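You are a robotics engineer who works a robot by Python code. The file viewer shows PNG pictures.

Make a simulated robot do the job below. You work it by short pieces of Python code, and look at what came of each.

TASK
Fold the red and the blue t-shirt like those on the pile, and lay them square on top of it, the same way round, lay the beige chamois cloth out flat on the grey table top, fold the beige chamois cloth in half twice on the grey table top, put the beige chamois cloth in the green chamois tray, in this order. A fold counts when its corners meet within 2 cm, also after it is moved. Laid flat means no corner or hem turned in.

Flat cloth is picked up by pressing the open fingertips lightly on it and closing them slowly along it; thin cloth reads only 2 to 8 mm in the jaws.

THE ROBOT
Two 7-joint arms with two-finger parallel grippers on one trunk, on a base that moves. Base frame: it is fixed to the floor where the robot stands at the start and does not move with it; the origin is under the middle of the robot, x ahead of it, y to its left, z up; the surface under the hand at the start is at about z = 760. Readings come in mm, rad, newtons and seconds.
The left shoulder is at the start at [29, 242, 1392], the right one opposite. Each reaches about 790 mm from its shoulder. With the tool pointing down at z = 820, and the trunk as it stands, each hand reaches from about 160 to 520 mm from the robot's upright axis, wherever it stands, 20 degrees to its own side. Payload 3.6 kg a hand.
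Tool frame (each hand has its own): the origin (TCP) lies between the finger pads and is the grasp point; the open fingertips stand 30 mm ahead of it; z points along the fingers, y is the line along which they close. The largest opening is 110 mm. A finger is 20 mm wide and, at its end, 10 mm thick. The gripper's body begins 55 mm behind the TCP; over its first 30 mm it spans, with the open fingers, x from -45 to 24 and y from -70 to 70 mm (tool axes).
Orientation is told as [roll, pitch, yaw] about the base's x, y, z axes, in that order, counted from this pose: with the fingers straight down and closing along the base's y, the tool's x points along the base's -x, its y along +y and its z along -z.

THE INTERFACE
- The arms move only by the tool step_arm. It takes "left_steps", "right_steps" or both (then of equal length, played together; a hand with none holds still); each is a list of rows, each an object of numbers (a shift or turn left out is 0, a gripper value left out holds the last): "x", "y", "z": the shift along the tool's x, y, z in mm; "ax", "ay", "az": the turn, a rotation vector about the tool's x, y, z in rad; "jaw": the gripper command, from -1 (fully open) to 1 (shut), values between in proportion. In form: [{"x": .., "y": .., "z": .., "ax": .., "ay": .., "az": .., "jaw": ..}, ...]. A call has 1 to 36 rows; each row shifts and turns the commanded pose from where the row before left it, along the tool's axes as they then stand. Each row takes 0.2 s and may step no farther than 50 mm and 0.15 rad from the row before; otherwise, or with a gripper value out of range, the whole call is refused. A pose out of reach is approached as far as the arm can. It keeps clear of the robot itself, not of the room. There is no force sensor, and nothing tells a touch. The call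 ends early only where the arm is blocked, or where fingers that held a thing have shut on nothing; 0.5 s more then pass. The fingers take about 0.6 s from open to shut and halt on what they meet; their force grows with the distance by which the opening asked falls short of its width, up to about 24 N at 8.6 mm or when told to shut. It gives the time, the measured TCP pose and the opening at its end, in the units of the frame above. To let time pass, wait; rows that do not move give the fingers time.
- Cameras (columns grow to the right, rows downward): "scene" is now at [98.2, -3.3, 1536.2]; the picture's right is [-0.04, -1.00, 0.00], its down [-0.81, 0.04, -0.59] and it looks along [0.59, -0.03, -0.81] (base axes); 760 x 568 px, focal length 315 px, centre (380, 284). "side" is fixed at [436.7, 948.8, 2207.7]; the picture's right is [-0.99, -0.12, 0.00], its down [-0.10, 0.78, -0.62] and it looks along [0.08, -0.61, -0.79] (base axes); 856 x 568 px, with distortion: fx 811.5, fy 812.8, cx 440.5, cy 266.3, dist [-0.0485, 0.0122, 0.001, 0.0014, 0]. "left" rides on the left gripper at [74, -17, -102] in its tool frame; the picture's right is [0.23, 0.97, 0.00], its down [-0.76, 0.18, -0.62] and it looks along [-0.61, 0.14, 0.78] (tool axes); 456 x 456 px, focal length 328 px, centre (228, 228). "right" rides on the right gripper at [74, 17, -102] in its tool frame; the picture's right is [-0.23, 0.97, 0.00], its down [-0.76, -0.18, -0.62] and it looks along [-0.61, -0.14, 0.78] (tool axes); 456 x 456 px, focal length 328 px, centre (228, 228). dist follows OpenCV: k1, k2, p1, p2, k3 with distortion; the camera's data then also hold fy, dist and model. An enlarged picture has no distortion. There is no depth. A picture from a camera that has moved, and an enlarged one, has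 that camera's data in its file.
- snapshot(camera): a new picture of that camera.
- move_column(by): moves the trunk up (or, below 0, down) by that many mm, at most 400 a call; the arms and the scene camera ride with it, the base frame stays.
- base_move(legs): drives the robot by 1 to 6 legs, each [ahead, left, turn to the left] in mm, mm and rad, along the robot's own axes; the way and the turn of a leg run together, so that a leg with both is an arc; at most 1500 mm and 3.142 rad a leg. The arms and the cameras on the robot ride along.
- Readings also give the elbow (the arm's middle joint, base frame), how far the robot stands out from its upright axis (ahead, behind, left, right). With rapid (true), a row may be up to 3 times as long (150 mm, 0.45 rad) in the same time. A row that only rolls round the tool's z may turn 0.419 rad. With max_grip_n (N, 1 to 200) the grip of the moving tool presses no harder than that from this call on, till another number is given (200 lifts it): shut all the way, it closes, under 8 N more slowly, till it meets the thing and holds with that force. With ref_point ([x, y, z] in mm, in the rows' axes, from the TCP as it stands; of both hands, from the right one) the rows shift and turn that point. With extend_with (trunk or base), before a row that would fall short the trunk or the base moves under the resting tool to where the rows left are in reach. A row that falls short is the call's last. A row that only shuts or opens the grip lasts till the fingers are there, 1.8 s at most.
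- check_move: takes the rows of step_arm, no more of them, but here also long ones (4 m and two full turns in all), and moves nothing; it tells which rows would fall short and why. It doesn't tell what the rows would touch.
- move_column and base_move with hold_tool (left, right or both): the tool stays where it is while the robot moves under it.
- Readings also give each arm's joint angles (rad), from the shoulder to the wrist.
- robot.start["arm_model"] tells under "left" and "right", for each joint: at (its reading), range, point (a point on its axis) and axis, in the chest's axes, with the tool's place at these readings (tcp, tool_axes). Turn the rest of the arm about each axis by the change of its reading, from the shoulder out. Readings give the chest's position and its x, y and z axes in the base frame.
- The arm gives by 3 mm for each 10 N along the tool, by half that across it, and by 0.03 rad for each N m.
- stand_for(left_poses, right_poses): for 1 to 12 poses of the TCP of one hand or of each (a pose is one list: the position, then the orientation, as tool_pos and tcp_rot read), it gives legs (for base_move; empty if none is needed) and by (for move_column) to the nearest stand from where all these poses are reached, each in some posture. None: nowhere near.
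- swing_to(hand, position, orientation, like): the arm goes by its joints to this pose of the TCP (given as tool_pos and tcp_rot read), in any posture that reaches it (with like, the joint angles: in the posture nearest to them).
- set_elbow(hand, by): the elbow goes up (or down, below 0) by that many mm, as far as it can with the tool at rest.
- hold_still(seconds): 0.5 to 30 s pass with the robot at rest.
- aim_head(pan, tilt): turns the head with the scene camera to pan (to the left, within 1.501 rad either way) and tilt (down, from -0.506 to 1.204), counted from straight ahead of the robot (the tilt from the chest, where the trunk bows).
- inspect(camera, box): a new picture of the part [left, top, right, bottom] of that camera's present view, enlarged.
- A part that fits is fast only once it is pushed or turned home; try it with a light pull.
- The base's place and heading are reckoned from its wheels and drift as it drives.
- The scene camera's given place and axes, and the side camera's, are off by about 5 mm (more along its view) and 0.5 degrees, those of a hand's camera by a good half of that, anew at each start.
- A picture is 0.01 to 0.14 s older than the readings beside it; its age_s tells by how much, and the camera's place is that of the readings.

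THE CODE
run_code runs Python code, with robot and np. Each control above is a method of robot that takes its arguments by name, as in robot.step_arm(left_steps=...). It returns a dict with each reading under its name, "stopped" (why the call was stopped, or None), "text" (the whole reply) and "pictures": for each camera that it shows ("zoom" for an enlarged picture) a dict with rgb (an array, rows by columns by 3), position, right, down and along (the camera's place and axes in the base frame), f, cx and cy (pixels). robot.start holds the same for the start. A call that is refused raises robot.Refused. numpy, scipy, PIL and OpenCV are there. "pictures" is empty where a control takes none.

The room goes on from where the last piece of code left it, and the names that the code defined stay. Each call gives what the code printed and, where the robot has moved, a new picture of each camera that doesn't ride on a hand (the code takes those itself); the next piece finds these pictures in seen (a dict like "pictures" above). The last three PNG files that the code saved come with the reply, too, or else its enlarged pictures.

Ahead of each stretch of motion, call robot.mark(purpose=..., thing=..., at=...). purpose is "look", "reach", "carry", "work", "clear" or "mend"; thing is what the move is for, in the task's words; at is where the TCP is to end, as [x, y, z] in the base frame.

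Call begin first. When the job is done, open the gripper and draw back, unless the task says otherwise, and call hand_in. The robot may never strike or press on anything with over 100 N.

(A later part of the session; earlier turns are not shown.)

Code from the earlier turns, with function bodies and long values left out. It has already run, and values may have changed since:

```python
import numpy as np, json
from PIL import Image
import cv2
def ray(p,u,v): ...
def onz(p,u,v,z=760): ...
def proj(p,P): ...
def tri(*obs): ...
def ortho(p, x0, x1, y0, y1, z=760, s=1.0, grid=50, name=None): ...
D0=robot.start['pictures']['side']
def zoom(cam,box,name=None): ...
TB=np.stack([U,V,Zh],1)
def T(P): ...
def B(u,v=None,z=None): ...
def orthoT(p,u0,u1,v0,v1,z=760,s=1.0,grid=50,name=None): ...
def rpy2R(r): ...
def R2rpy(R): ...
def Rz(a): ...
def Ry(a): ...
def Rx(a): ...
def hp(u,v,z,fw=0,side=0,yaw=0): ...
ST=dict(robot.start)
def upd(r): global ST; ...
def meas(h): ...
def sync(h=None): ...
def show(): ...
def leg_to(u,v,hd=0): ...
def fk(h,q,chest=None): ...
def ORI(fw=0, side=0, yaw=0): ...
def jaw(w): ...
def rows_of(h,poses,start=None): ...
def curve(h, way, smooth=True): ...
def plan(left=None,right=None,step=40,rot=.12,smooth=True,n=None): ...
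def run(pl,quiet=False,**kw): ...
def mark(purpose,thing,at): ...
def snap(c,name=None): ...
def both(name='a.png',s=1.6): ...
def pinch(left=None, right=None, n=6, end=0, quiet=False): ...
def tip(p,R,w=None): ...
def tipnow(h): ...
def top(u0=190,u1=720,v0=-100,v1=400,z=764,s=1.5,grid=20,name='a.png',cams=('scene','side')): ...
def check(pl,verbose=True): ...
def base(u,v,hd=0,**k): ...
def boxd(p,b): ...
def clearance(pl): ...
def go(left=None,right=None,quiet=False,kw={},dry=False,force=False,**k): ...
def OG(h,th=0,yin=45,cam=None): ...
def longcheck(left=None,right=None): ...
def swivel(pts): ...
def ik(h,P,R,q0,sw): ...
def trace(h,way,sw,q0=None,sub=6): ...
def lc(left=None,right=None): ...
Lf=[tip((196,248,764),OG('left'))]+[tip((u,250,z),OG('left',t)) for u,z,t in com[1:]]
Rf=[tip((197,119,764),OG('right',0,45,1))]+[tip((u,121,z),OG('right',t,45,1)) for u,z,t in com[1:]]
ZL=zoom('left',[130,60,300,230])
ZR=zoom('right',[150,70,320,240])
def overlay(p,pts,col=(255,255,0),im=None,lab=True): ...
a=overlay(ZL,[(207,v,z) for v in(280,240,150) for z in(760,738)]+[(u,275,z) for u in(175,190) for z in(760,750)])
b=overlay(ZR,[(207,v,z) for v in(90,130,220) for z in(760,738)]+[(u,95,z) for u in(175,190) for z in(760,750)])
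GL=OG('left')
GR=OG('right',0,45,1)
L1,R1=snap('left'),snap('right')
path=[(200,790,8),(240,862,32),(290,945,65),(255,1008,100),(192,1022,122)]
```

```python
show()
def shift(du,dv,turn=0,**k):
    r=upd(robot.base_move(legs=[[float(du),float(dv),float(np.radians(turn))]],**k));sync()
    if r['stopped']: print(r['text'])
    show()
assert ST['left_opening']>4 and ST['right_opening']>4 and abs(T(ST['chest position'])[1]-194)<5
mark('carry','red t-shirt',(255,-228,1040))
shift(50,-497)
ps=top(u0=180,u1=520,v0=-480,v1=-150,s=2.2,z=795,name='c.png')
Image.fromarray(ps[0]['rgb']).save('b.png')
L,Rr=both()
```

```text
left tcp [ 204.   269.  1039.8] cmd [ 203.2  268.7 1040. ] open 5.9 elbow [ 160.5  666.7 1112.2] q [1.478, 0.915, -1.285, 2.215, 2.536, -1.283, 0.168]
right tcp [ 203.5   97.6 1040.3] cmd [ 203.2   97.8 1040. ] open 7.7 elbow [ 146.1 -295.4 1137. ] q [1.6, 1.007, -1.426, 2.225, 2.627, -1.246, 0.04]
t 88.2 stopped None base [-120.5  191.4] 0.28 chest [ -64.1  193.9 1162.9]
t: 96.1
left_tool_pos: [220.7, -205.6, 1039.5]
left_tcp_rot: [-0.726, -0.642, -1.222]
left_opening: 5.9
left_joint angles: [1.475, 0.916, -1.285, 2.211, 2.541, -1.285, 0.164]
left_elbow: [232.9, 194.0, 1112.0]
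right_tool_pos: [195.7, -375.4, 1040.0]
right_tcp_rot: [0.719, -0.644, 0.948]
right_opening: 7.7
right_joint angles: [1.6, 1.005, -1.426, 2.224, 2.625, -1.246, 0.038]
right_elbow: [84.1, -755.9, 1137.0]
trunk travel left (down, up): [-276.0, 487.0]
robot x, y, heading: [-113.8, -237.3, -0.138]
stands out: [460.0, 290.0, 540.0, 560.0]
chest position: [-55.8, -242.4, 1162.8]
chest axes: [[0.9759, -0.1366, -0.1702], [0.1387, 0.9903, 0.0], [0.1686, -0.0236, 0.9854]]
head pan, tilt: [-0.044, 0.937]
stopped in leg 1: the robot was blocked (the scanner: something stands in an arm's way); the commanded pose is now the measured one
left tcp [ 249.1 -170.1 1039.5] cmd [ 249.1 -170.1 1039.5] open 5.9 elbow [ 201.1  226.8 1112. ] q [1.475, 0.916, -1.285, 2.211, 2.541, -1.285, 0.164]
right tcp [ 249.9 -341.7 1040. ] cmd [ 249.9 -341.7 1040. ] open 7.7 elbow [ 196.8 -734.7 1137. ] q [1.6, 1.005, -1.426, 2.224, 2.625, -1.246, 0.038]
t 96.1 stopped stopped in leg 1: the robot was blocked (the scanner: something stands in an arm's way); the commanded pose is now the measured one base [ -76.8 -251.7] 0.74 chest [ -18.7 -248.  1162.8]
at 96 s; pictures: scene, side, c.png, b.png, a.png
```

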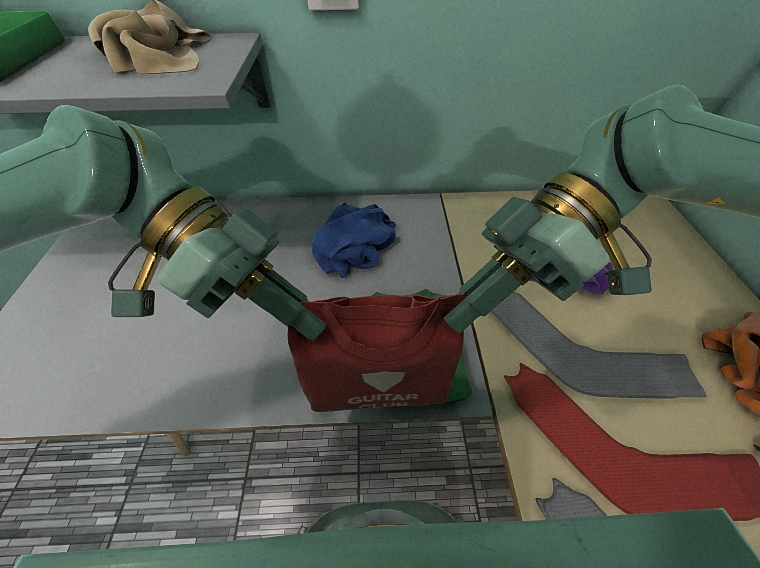

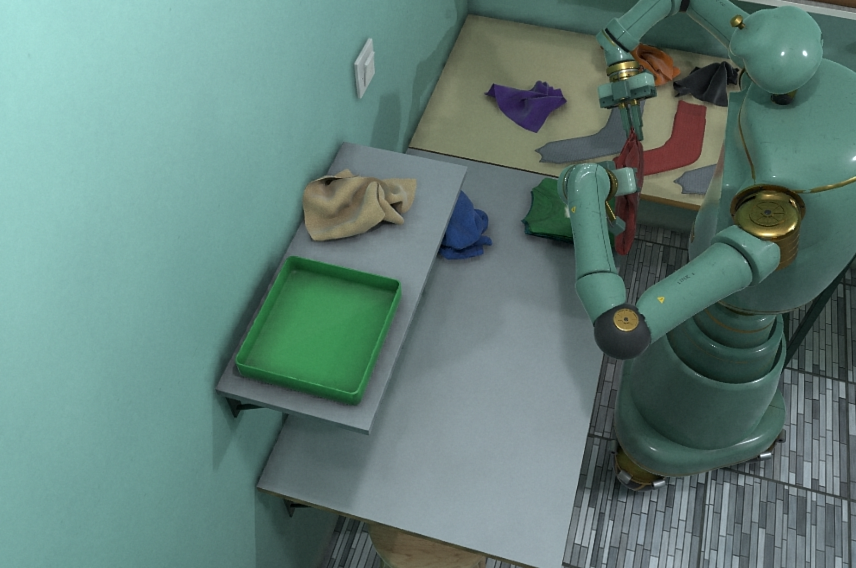

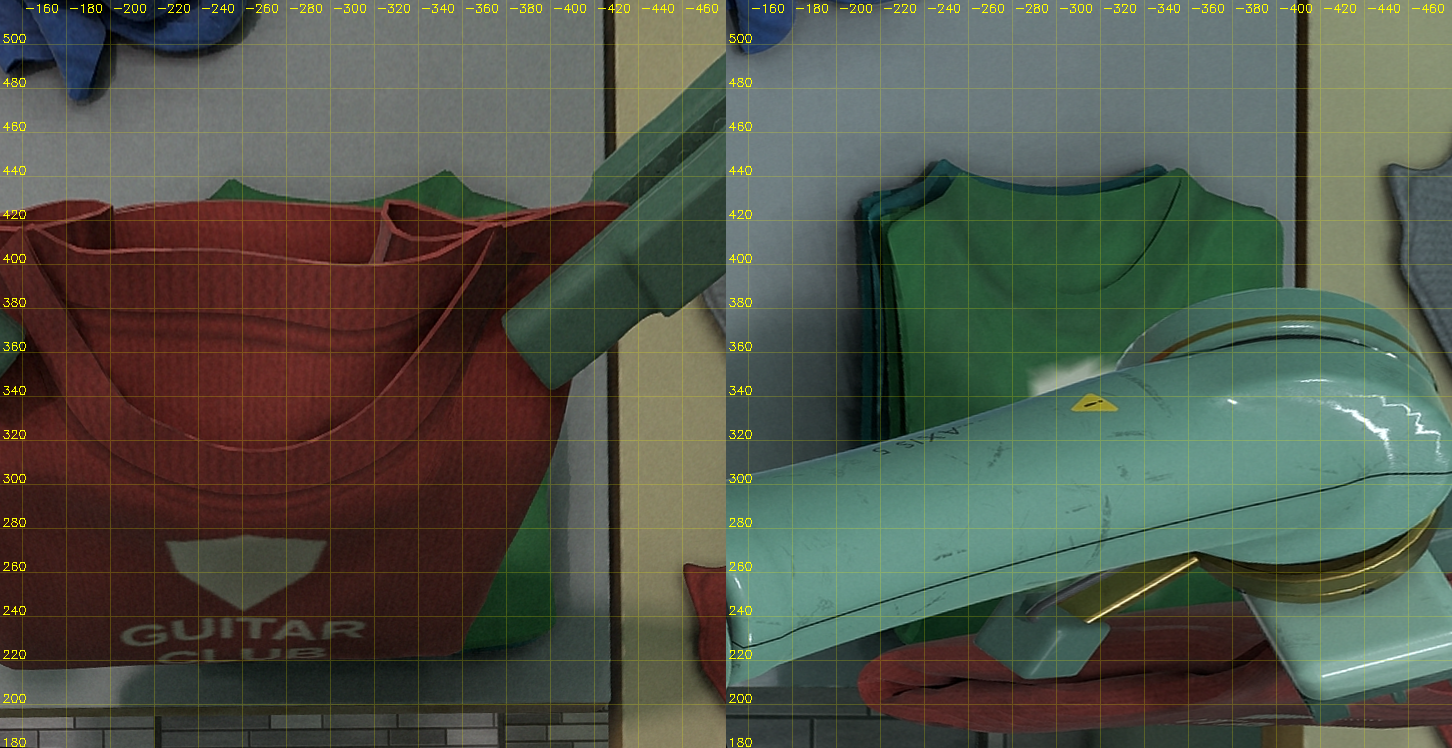

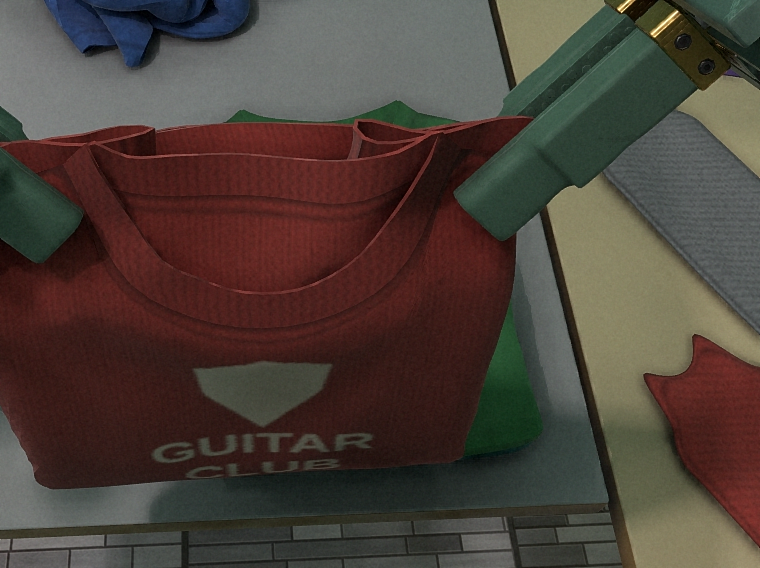

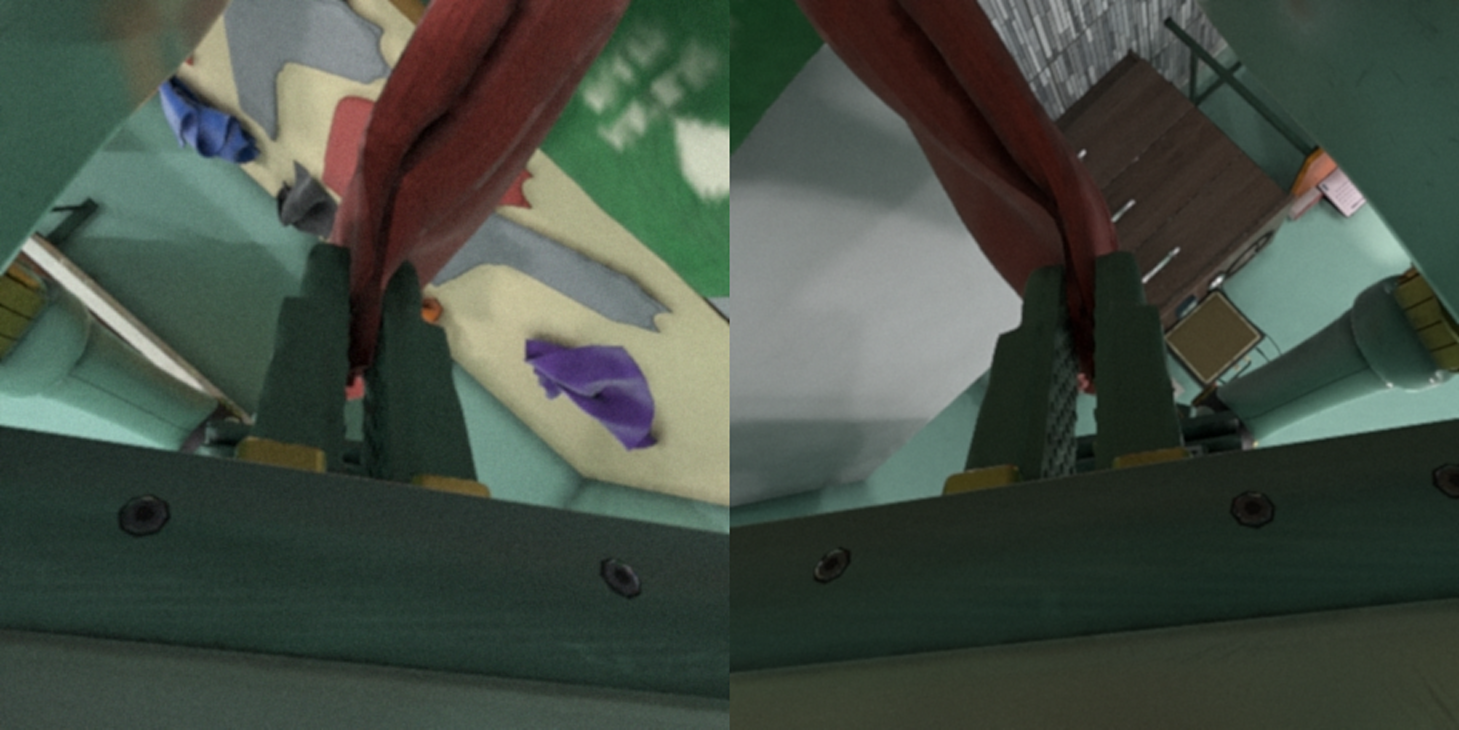

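```python
D=seen['side'];S=seen['scene']
def line_vz(*obs):
    A=[];b=[]
    for p,u,v in obs:
        o,d=ray(p,u,v);o=o@TB;d=d@TB
        n=np.array([d[2],-d[1]]);n/=np.linalg.norm(n);A.append(n);b.append(n@o[1:])
    return np.linalg.lstsq(np.array(A),np.array(b),rcond=None)[0].round()
print('shelf edge',line_vz((L,40/1.6,245/1.6),(L,200/1.6,385/1.6),(D0,760,4),(D0,850,15)))
print('yellow far',T(onz(D,467,13)),T(onz(D0,600,35)),'near',T(onz(S,497,421)),T(onz(S,515,515)))
Z=zoom('left',[0,110,200,300],'a.png')
Zs=ps[0]
print('green collar',T(onz(Zs,243,109,797)),T(onz(Zs,399,100,797)),'near right corner',T(onz(Zs,541,433,785)),'table corner',T(onz(Zs,607,503,760)))
Zd=zoom('side',[500,160,660,270],'b.png')
```

```text
shelf edge [-804. 1105.]
yellow far [  786.2 -1058.5   760. ] [  380.8 -1059.3   760. ] near [ 201.2 -444.1  760. ] [  78.3 -438.2  760. ]
green collar [ 437.8 -255.9  797. ] [ 441.5 -353.6  797. ] near right corner [ 237.8 -404.1  785. ] table corner [ 208.5 -438.4  760. ]
at 96 s; pictures: a.png, b.png
```

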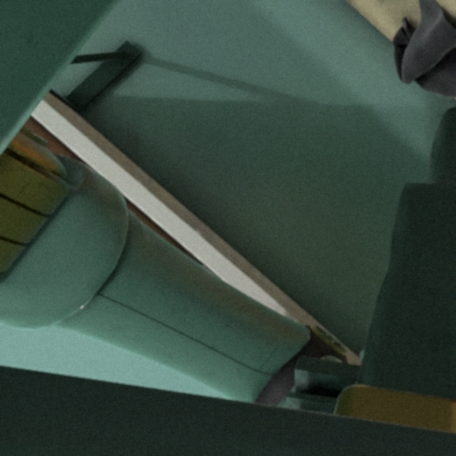

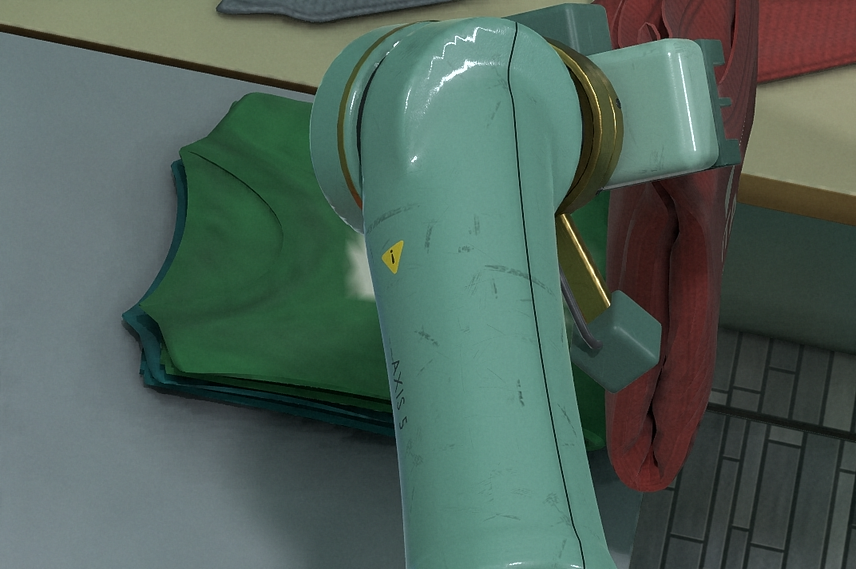

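```python
mark('carry','red t-shirt',(250,-342,1040))
r=upd(robot.set_elbow(hand='right',by=-150));print(r['text']);show()
print(swivel(fk('right',ST['right_joint angles'])[2]))
cv=lambda u:-312+ (u-330)*0.04
path=[(228,1000,122),(236,965,123),(290,932,126),(340,888,130),(385,842,133),(404,820,135)]
for sw in(-50,-70): trace('right',[tip((u,cv(u)-64,z),OG('right',t,45,1)) for u,z,t in path],sw,sub=3)
```

```text
t: 97.7
left_tool_pos: [220.5, -205.6, 1039.6]
left_tcp_rot: [-0.724, -0.642, -1.223]
left_opening: 5.9
left_joint angles: [1.475, 0.916, -1.285, 2.211, 2.543, -1.285, 0.164]
left_elbow: [233.9, 194.0, 1111.9]
right_tool_pos: [195.6, -375.4, 1039.6]
right_tcp_rot: [0.723, -0.646, 0.948]
right_opening: 7.7
right_joint angles: [0.888, 0.674, -0.539, 2.222, 2.567, -1.93, 0.632]
right_elbow: [88.1, -691.1, 985.0]
trunk travel left (down, up): [-276.0, 487.0]
robot x, y, heading: [-113.8, -237.3, -0.138]
stands out: [460.0, 290.0, 540.0, 500.0]
chest position: [-55.9, -242.4, 1162.6]
chest axes: [[0.9759, -0.1367, -0.1703], [0.1387, 0.9903, 0.0001], [0.1686, -0.0237, 0.9854]]
head pan, tilt: [-0.044, 0.937]
left tcp [ 248.9 -170.1 1039.6] cmd [ 249.1 -170.1 1039.5] open 5.9 elbow [ 202.1  227.  1111.9] q [1.475, 0.916, -1.285, 2.211, 2.543, -1.285, 0.164]
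right tcp [ 249.8 -341.7 1039.6] cmd [ 249.9 -341.7 1040. ] open 7.7 elbow [ 191. -670.  985.] q [0.888, 0.674, -0.539, 2.222, 2.567, -1.93, 0.632]
t 97.7 stopped None base [ -76.8 -251.7] 0.74 chest [ -18.8 -248.1 1162.6]
-47.83893241203172
0 [ 0.67  0.82 -0.34  2.25  2.68 -2.02  0.53] 0 [ 136.  -708.7  979. ]
1 [ 0.6   0.79 -0.36  2.19  2.61 -2.04  0.45] 0 [ 124.4 -702.5  964. ]
2 [ 0.71  0.72 -0.5   1.91  2.6  -2.09  0.34] 0 [ 152.5 -682.3  962.6]
3 [ 0.81  0.62 -0.62  1.58  2.6  -2.15  0.21] 0 [ 182.  -654.3  961.7]
4 [ 0.92  0.49 -0.71  1.19  2.6  -2.22  0.05] 0 [ 215.5 -617.   967.4]
5 [ 0.99  0.41 -0.76  0.94  2.6  -2.27 -0.04] 0 [ 235.1 -591.7  975.1]
0 [ 0.94  1.08 -0.73  2.25  2.63 -1.63  0.19] 0 [ 136.2 -753.9 1056.1]
1 [ 0.86  1.05 -0.75  2.19  2.57 -1.64  0.12] 0 [ 132.9 -748.  1038.5]
2 [ 0.97  0.93 -0.91  1.91  2.6  -1.71  0.03] 0 [ 165.5 -723.6 1028.7]
3 [ 1.04  0.78 -1.02  1.58  2.65 -1.81 -0.07] 0 [ 197.7 -689.2 1016.2]
4 [ 1.1   0.61 -1.1   1.19  2.71 -1.93 -0.18] 0 [ 230.  -643.2 1007.2]
5 [ 1.13  0.5  -1.13  0.94  2.76 -2.03 -0.24] 0 [ 247.2 -611.7 1005.2]
at 98 s; pictures: scene, side
```

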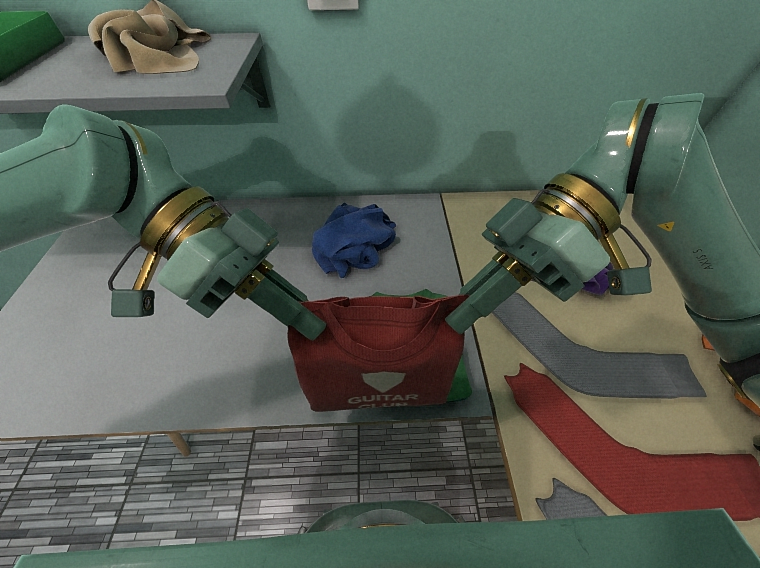

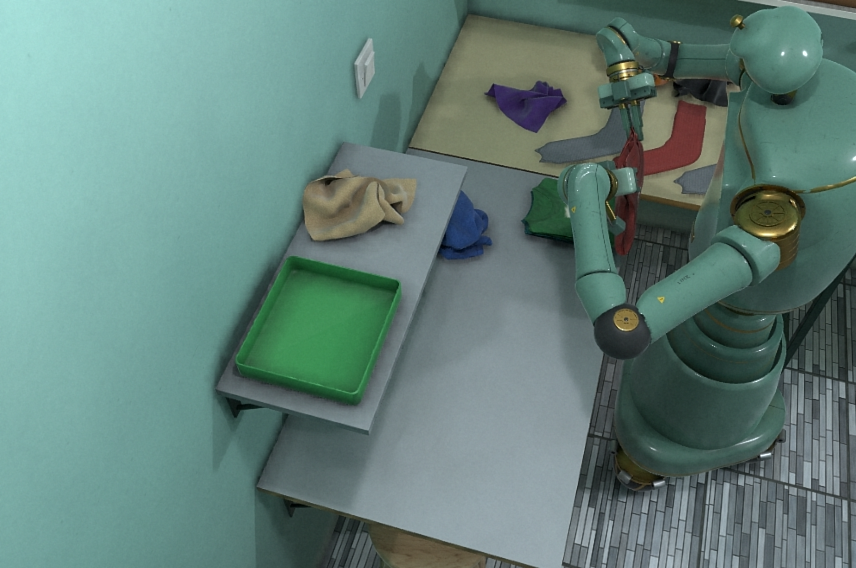

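```python
print(tipnow('left'),tipnow('right'))
print([T(onz(seen['scene'],*q,836)) for q in[(313,410),(447,404)]])
def pair(pts,half=64.2):
    return [tip((u,v+half,z),OG('left',t)) for u,v,z,t in pts],[tip((u,v-half,z),OG('right',t,45,1)) for u,v,z,t in pts]
mark('carry','red t-shirt',(245,-234,1020))
Lw,Rw=pair([(234,-290,1018,122),(232,-320,1003,122)])
go(Lw,Rw,step=14)
r=upd(robot.hold_still(seconds=0.6))
Zs=zoom('scene',[300,270,530,440],'a.png');Zd=zoom('side',[500,150,660,270],'b.png');L,Rr=both('c.png')
```

```text
[ 238.1 -191.4 1021.5] [ 238.5 -320.6 1021.9]
[array([ 207.9, -158.9,  836. ]), array([ 210. , -350.9,  836. ])]
left tcp [ 243.6 -234.1 1021. ] cmd [ 243.2 -234.6 1021. ] open 5.9 elbow [ 242.7  178.6 1096. ] q [1.461, 0.709, -1.346, 2.175, 2.34, -1.164, 0.265]
right tcp [ 243.1 -405.7 1021.4] cmd [ 243.2 -405.4 1021. ] open 7.7 elbow [ 136.8 -718.6  992.9] q [0.707, 0.867, -0.382, 2.234, 2.691, -1.974, 0.469]
t 99.5 stopped None base [ -76.8 -251.7] 0.74 chest [ -18.8 -247.9 1163.1]
at 100 s; pictures: scene, side, a.png, b.png, c.png
```

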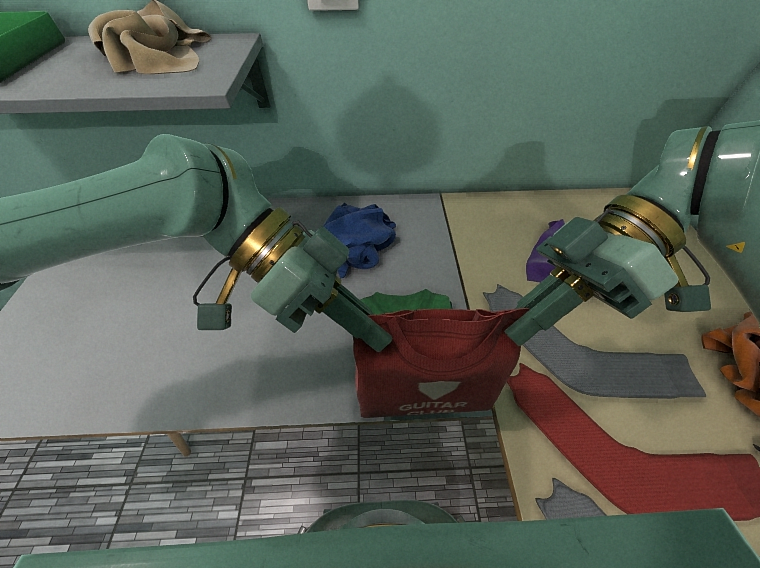

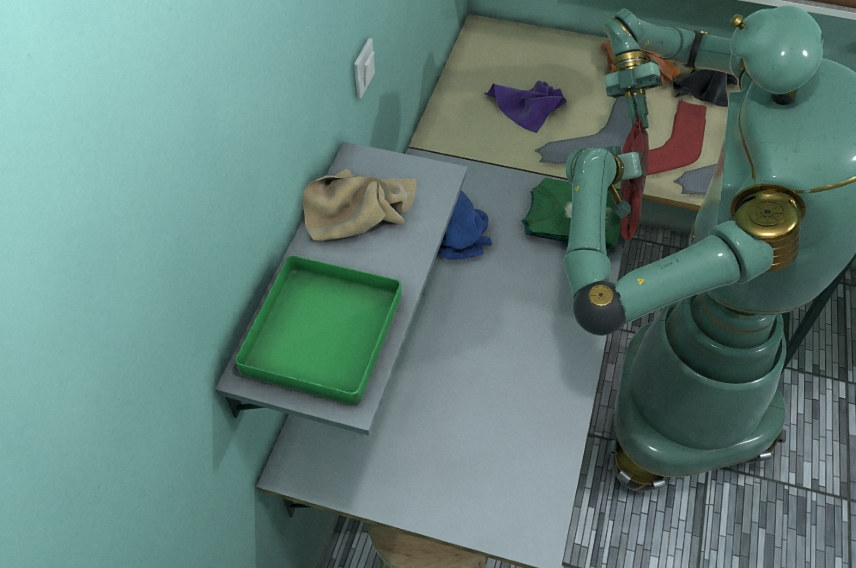

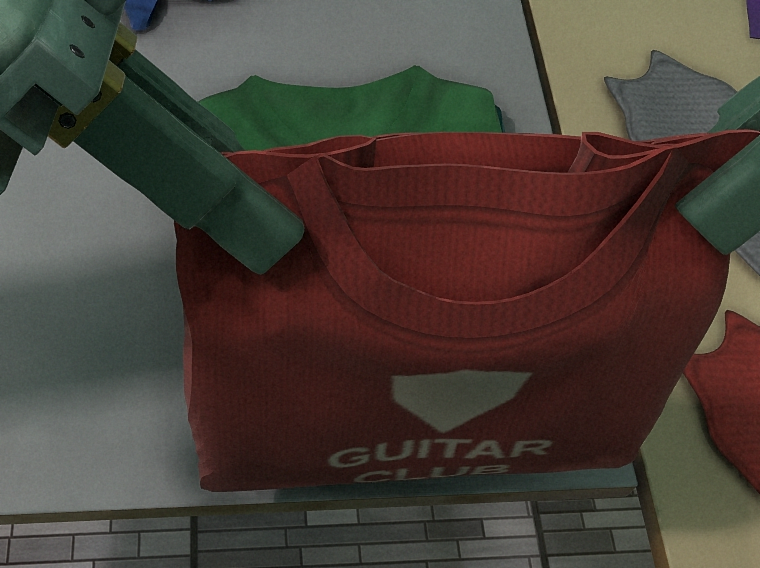

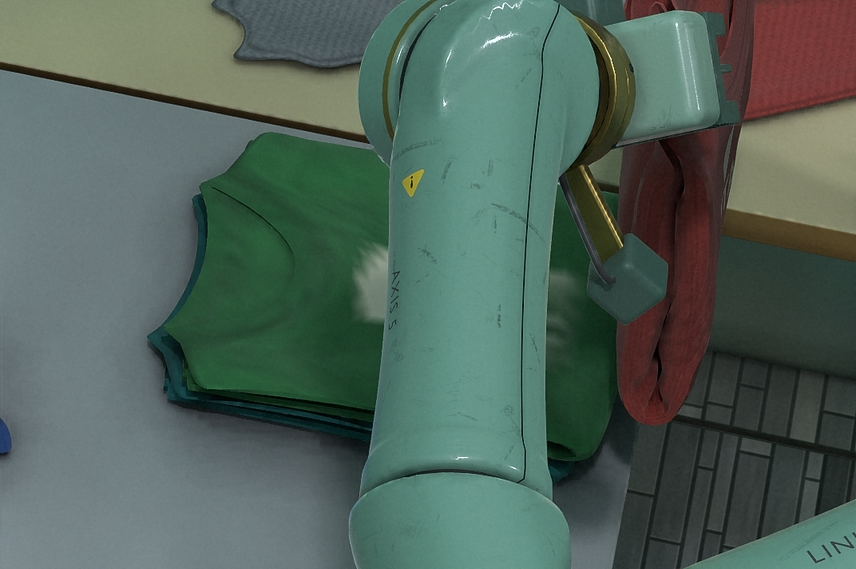

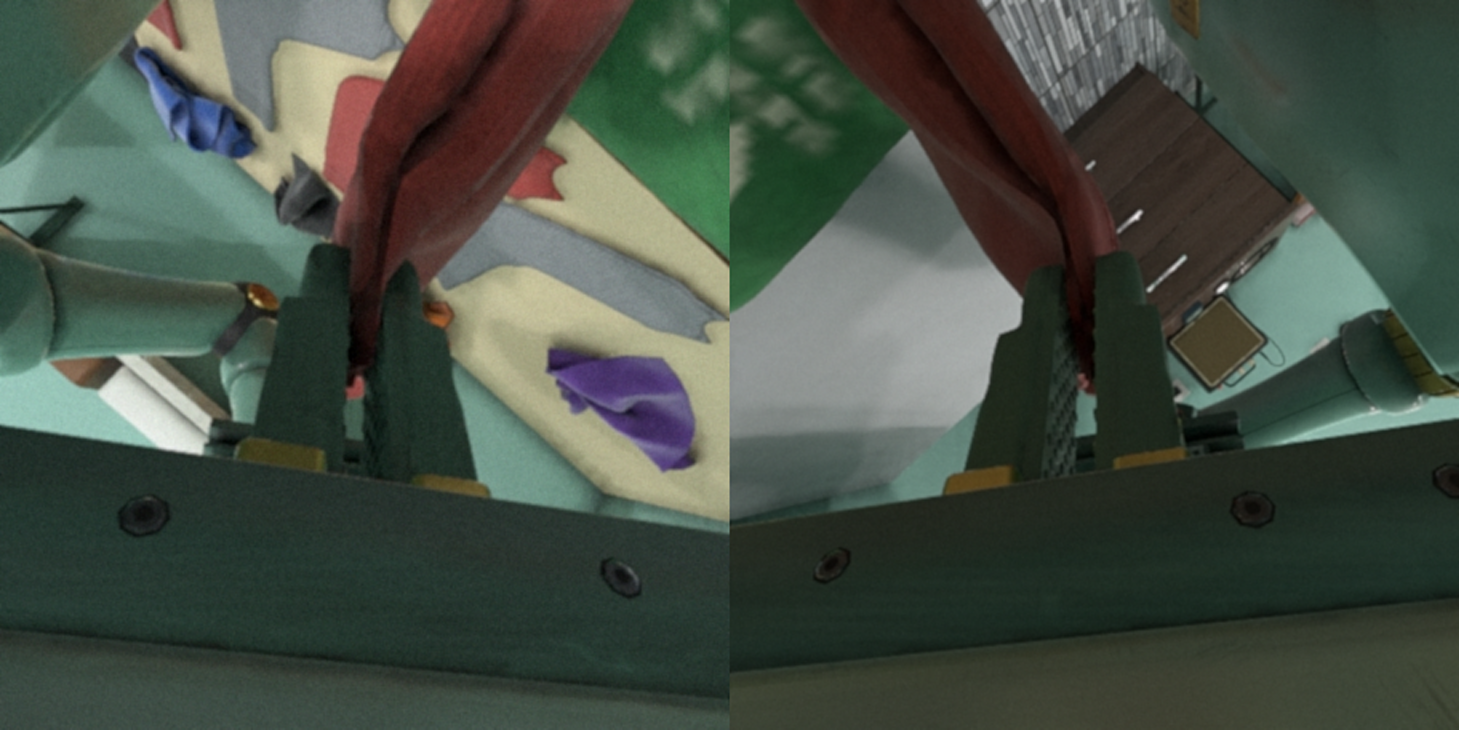

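```python
print(tri((Zs,205,488),(Zd,660,420))[0]@TB)
mark('carry','red t-shirt',(419,-224,836))
Lw,Rw=pair([(246,-318,995,122),(254,-317,960,123),(299,-315,928,126),(345,-313,886,130),(384,-311,845,133),(401,-310,824,135)])
go(Lw,Rw,step=[12,15,20,20,18,12])
ps=top(u0=180,u1=520,v0=-480,v1=-150,s=2.2,z=803,name='a.png')
Zd=zoom('side',[500,150,660,270],'b.png');L,Rr=both('c.png')
```

```text
[ 199.00096339 -228.97510033  832.3       ]
left tcp [ 415.7 -224.1  838.8] cmd [ 416.  -224.6  839. ] open 5.9 elbow [ 263.4   44.1 1000.9] q [1.169, 0.239, -1.19, 0.89, 2.628, -1.824, -0.22]
right tcp [ 415.8 -395.4  838.9] cmd [ 416.  -395.4  839. ] open 7.7 elbow [ 229.1 -588.3  966. ] q [0.949, 0.387, -0.646, 0.984, 2.581, -2.349, 0.051]
t 103.8 stopped None base [ -76.8 -251.7] 0.74 chest [ -18.8 -248.1 1162.6]
at 105 s; pictures: scene, side, a.png, b.png, c.png
```

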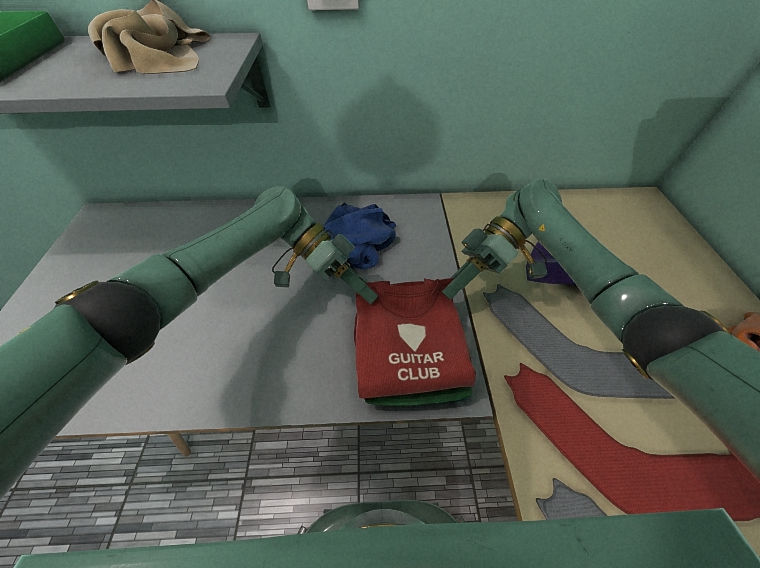

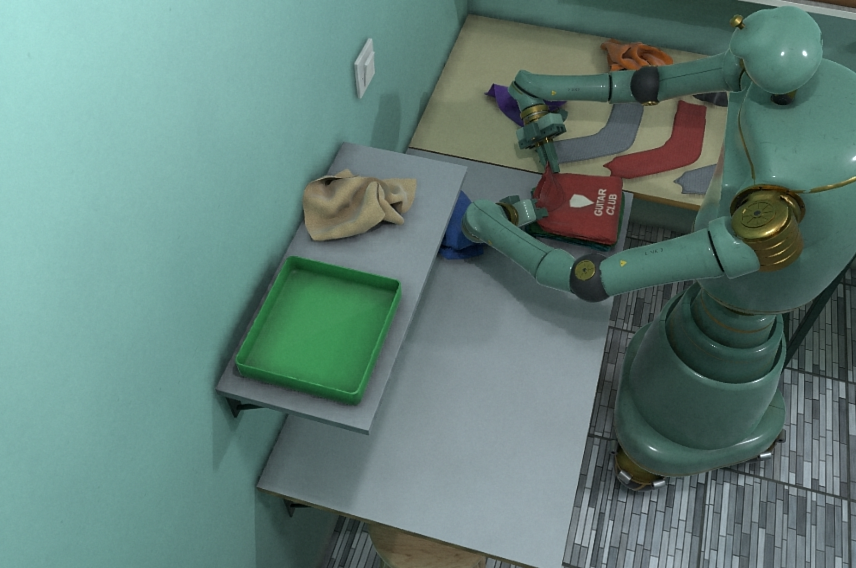

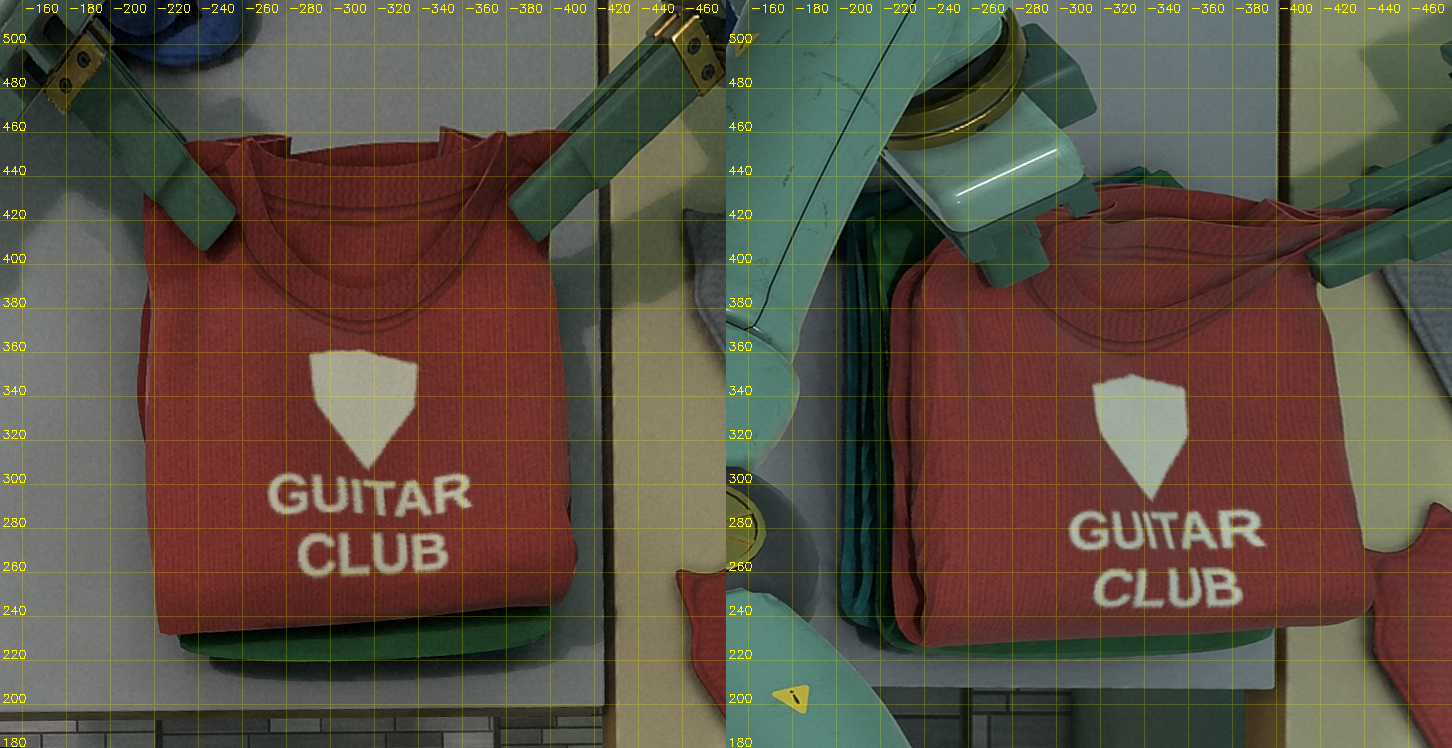

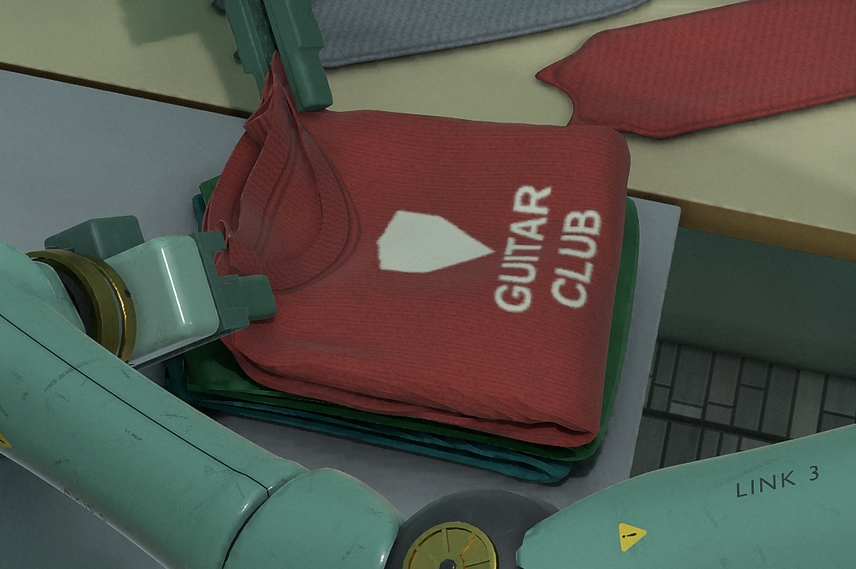

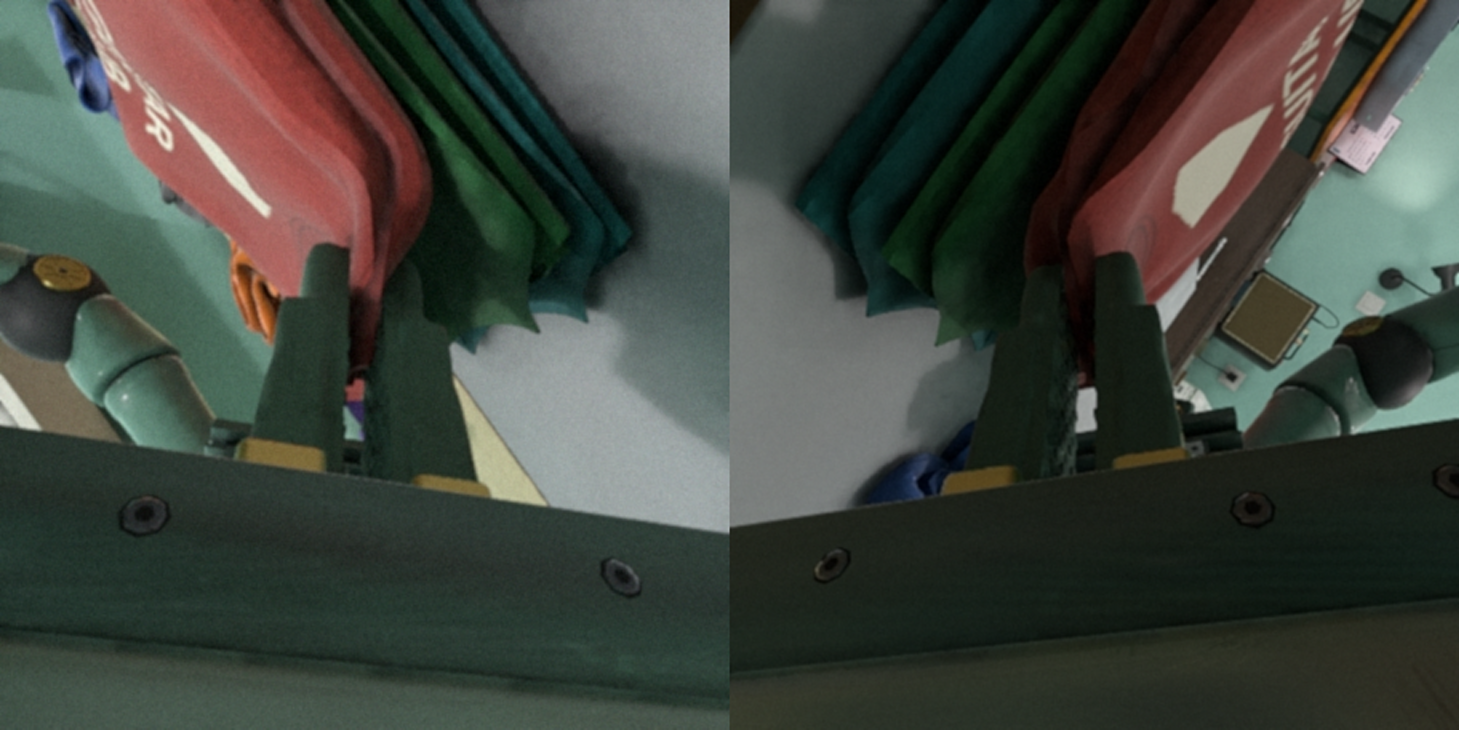

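```python
Lw,Rw=pair([(405,-310,816,141)])
go(Lw,Rw,step=6,rot=.06,quiet=True)
mark('clear','red t-shirt',(450,-180,850))
Lw=[tip((406,-310+65,817),OG('left',141),20),tip((432,-310+65+36,824),OG('left',141),22),tip((440,-310+65+55,860),OG('left',135),30)]
Rw=[tip((406,-310-65,817),OG('right',141,45,1),22),tip((432,-310-65-36,824),OG('right',141,45,1),24),tip((440,-310-65-50,860),OG('right',135,45,1),30)]
go(Lw,Rw,step=[.7,12,20])
ps=top(u0=180,u1=520,v0=-480,v1=-150,s=2.2,z=810,name='a.png')
Zd=zoom('side',[500,150,660,270],'b.png');L,Rr=both('c.png')
```

```text
left tcp [ 455.  -169.7  875.1] cmd [ 455.  -168.8  875. ] open 30.4 elbow [ 271.2   32.3 1011.9] q [1.18, 0.178, -0.794, 0.691, 2.566, -2.265, -0.016]
right tcp [ 455.2 -446.5  874.7] cmd [ 455.  -446.2  875. ] open 30.1 elbow [ 263.6 -588.2 1016. ] q [1.161, 0.391, -0.719, 0.679, 2.784, -2.574, 0.073]
t 113.0 stopped None base [ -76.8 -251.7] 0.74 chest [ -18.7 -248.  1162.9]
at 113 s; pictures: scene, side, a.png, b.png, c.png
```

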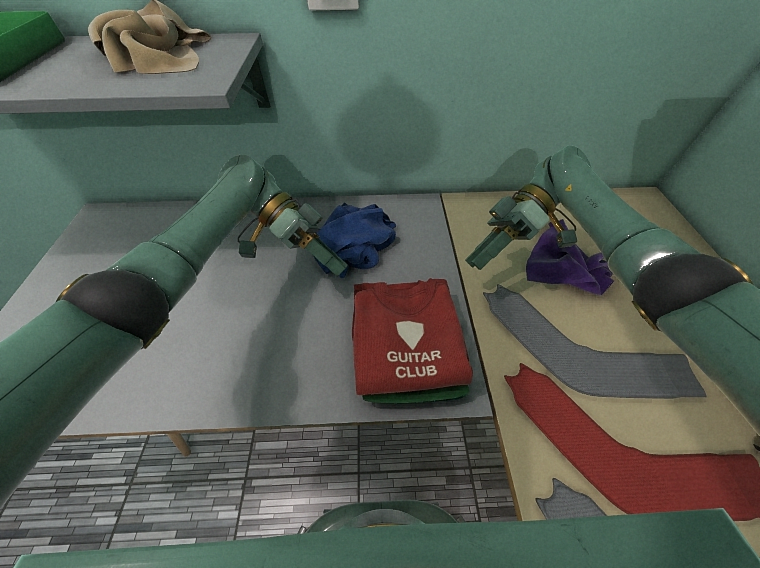

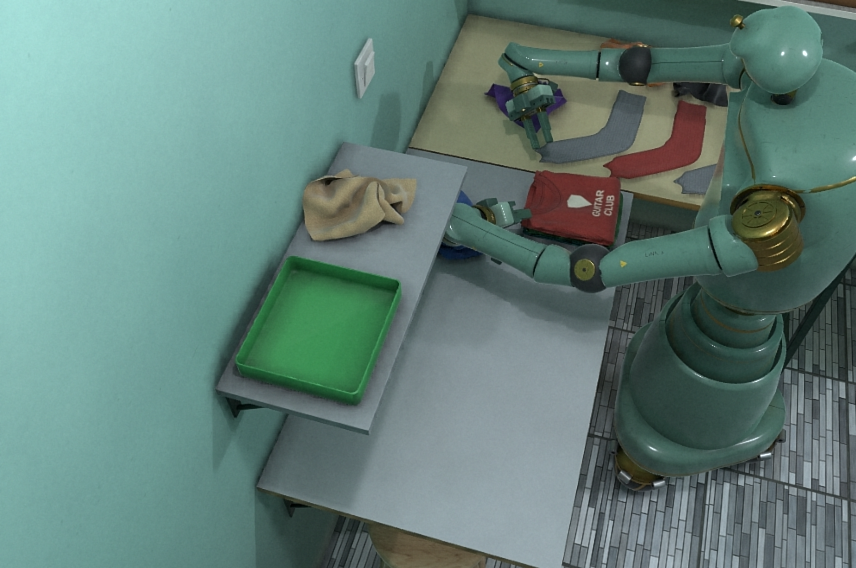

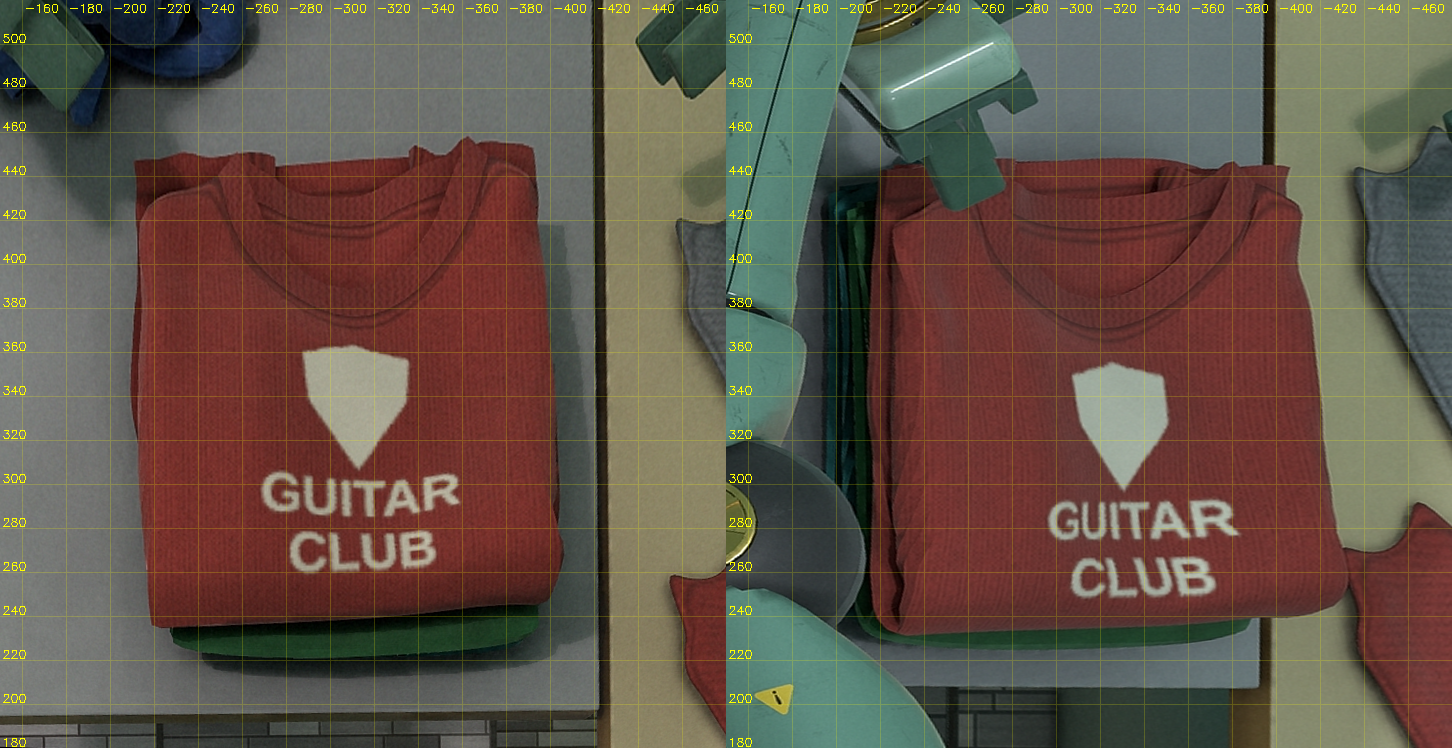

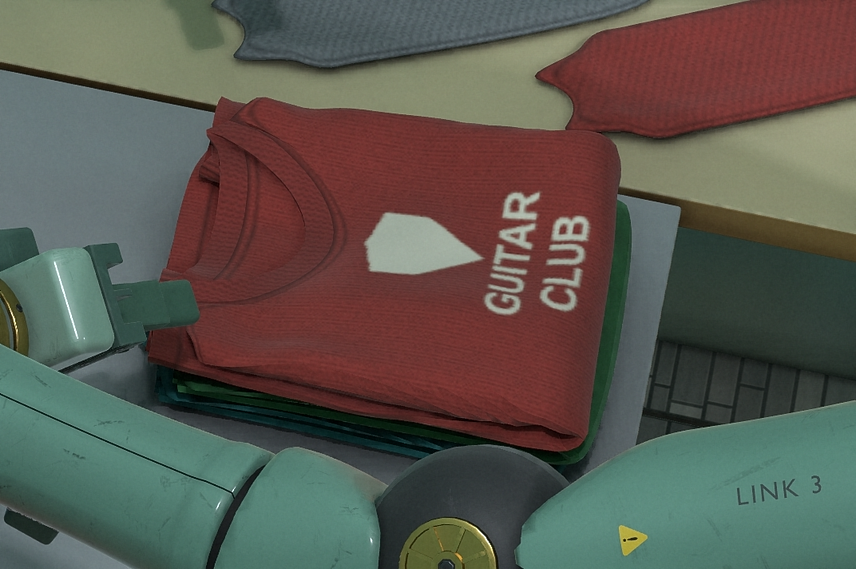

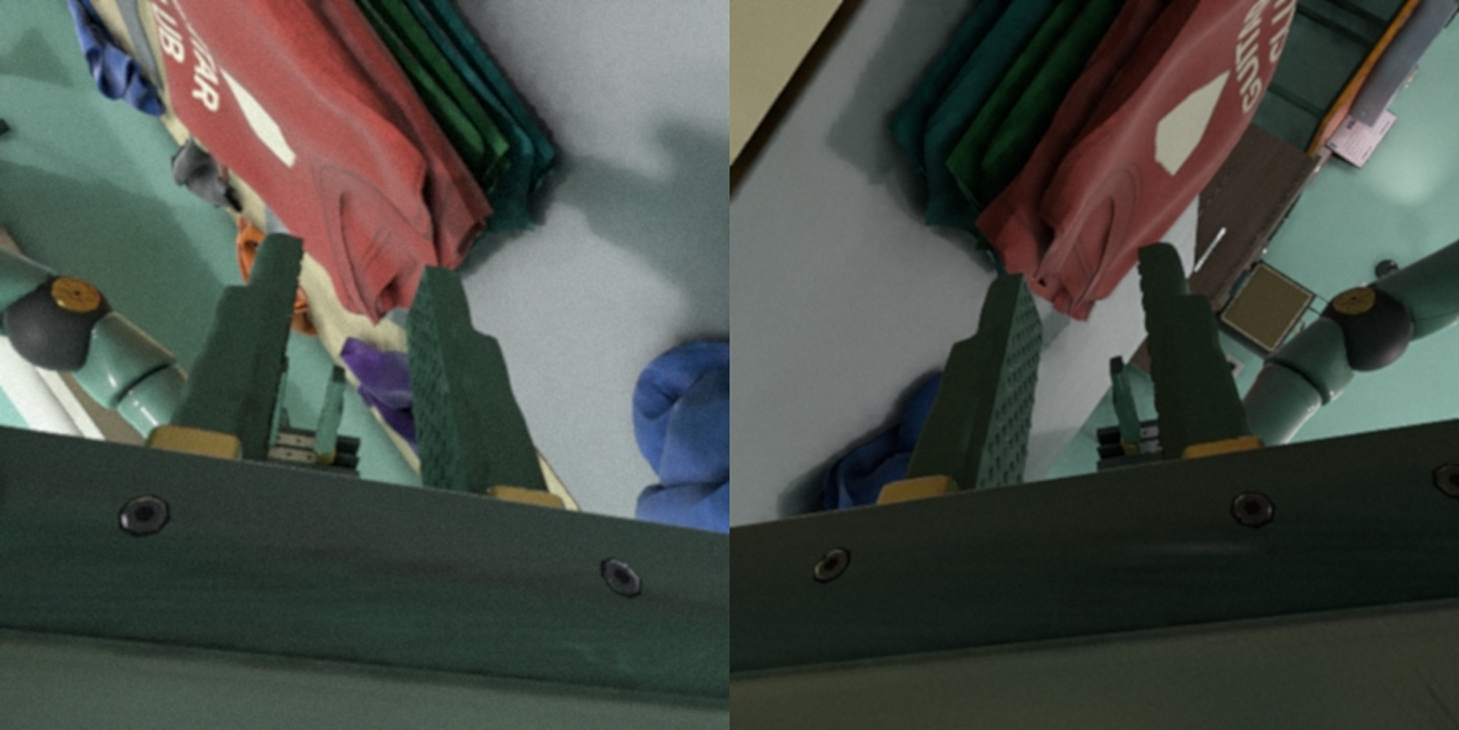

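```python
show()
ZL=zoom('left',[220,40,370,190]);ZR=zoom('right',[85,50,235,200])
Image.fromarray(cv2.resize(np.hstack([ZL['rgb'],ZR['rgb']]),None,fx=1.6,fy=1.6,interpolation=cv2.INTER_CUBIC)).save('a.png')
Zd=zoom('side',[505,190,585,250],'b.png')
Zs=zoom('scene',[345,265,465,330],'c.png')
```

```text
left tcp [ 455.  -169.7  875.1] cmd [ 455.  -168.8  875. ] open 30.4 elbow [ 271.2   32.3 1011.9] q [1.18, 0.178, -0.794, 0.691, 2.566, -2.265, -0.016]
right tcp [ 455.2 -446.5  874.7] cmd [ 455.  -446.2  875. ] open 30.1 elbow [ 263.6 -588.2 1016. ] q [1.161, 0.391, -0.719, 0.679, 2.784, -2.574, 0.073]
t 113.0 stopped None base [ -76.8 -251.7] 0.74 chest [ -18.7 -248.  1162.9]
at 113 s; pictures: a.png, b.png, c.png
```

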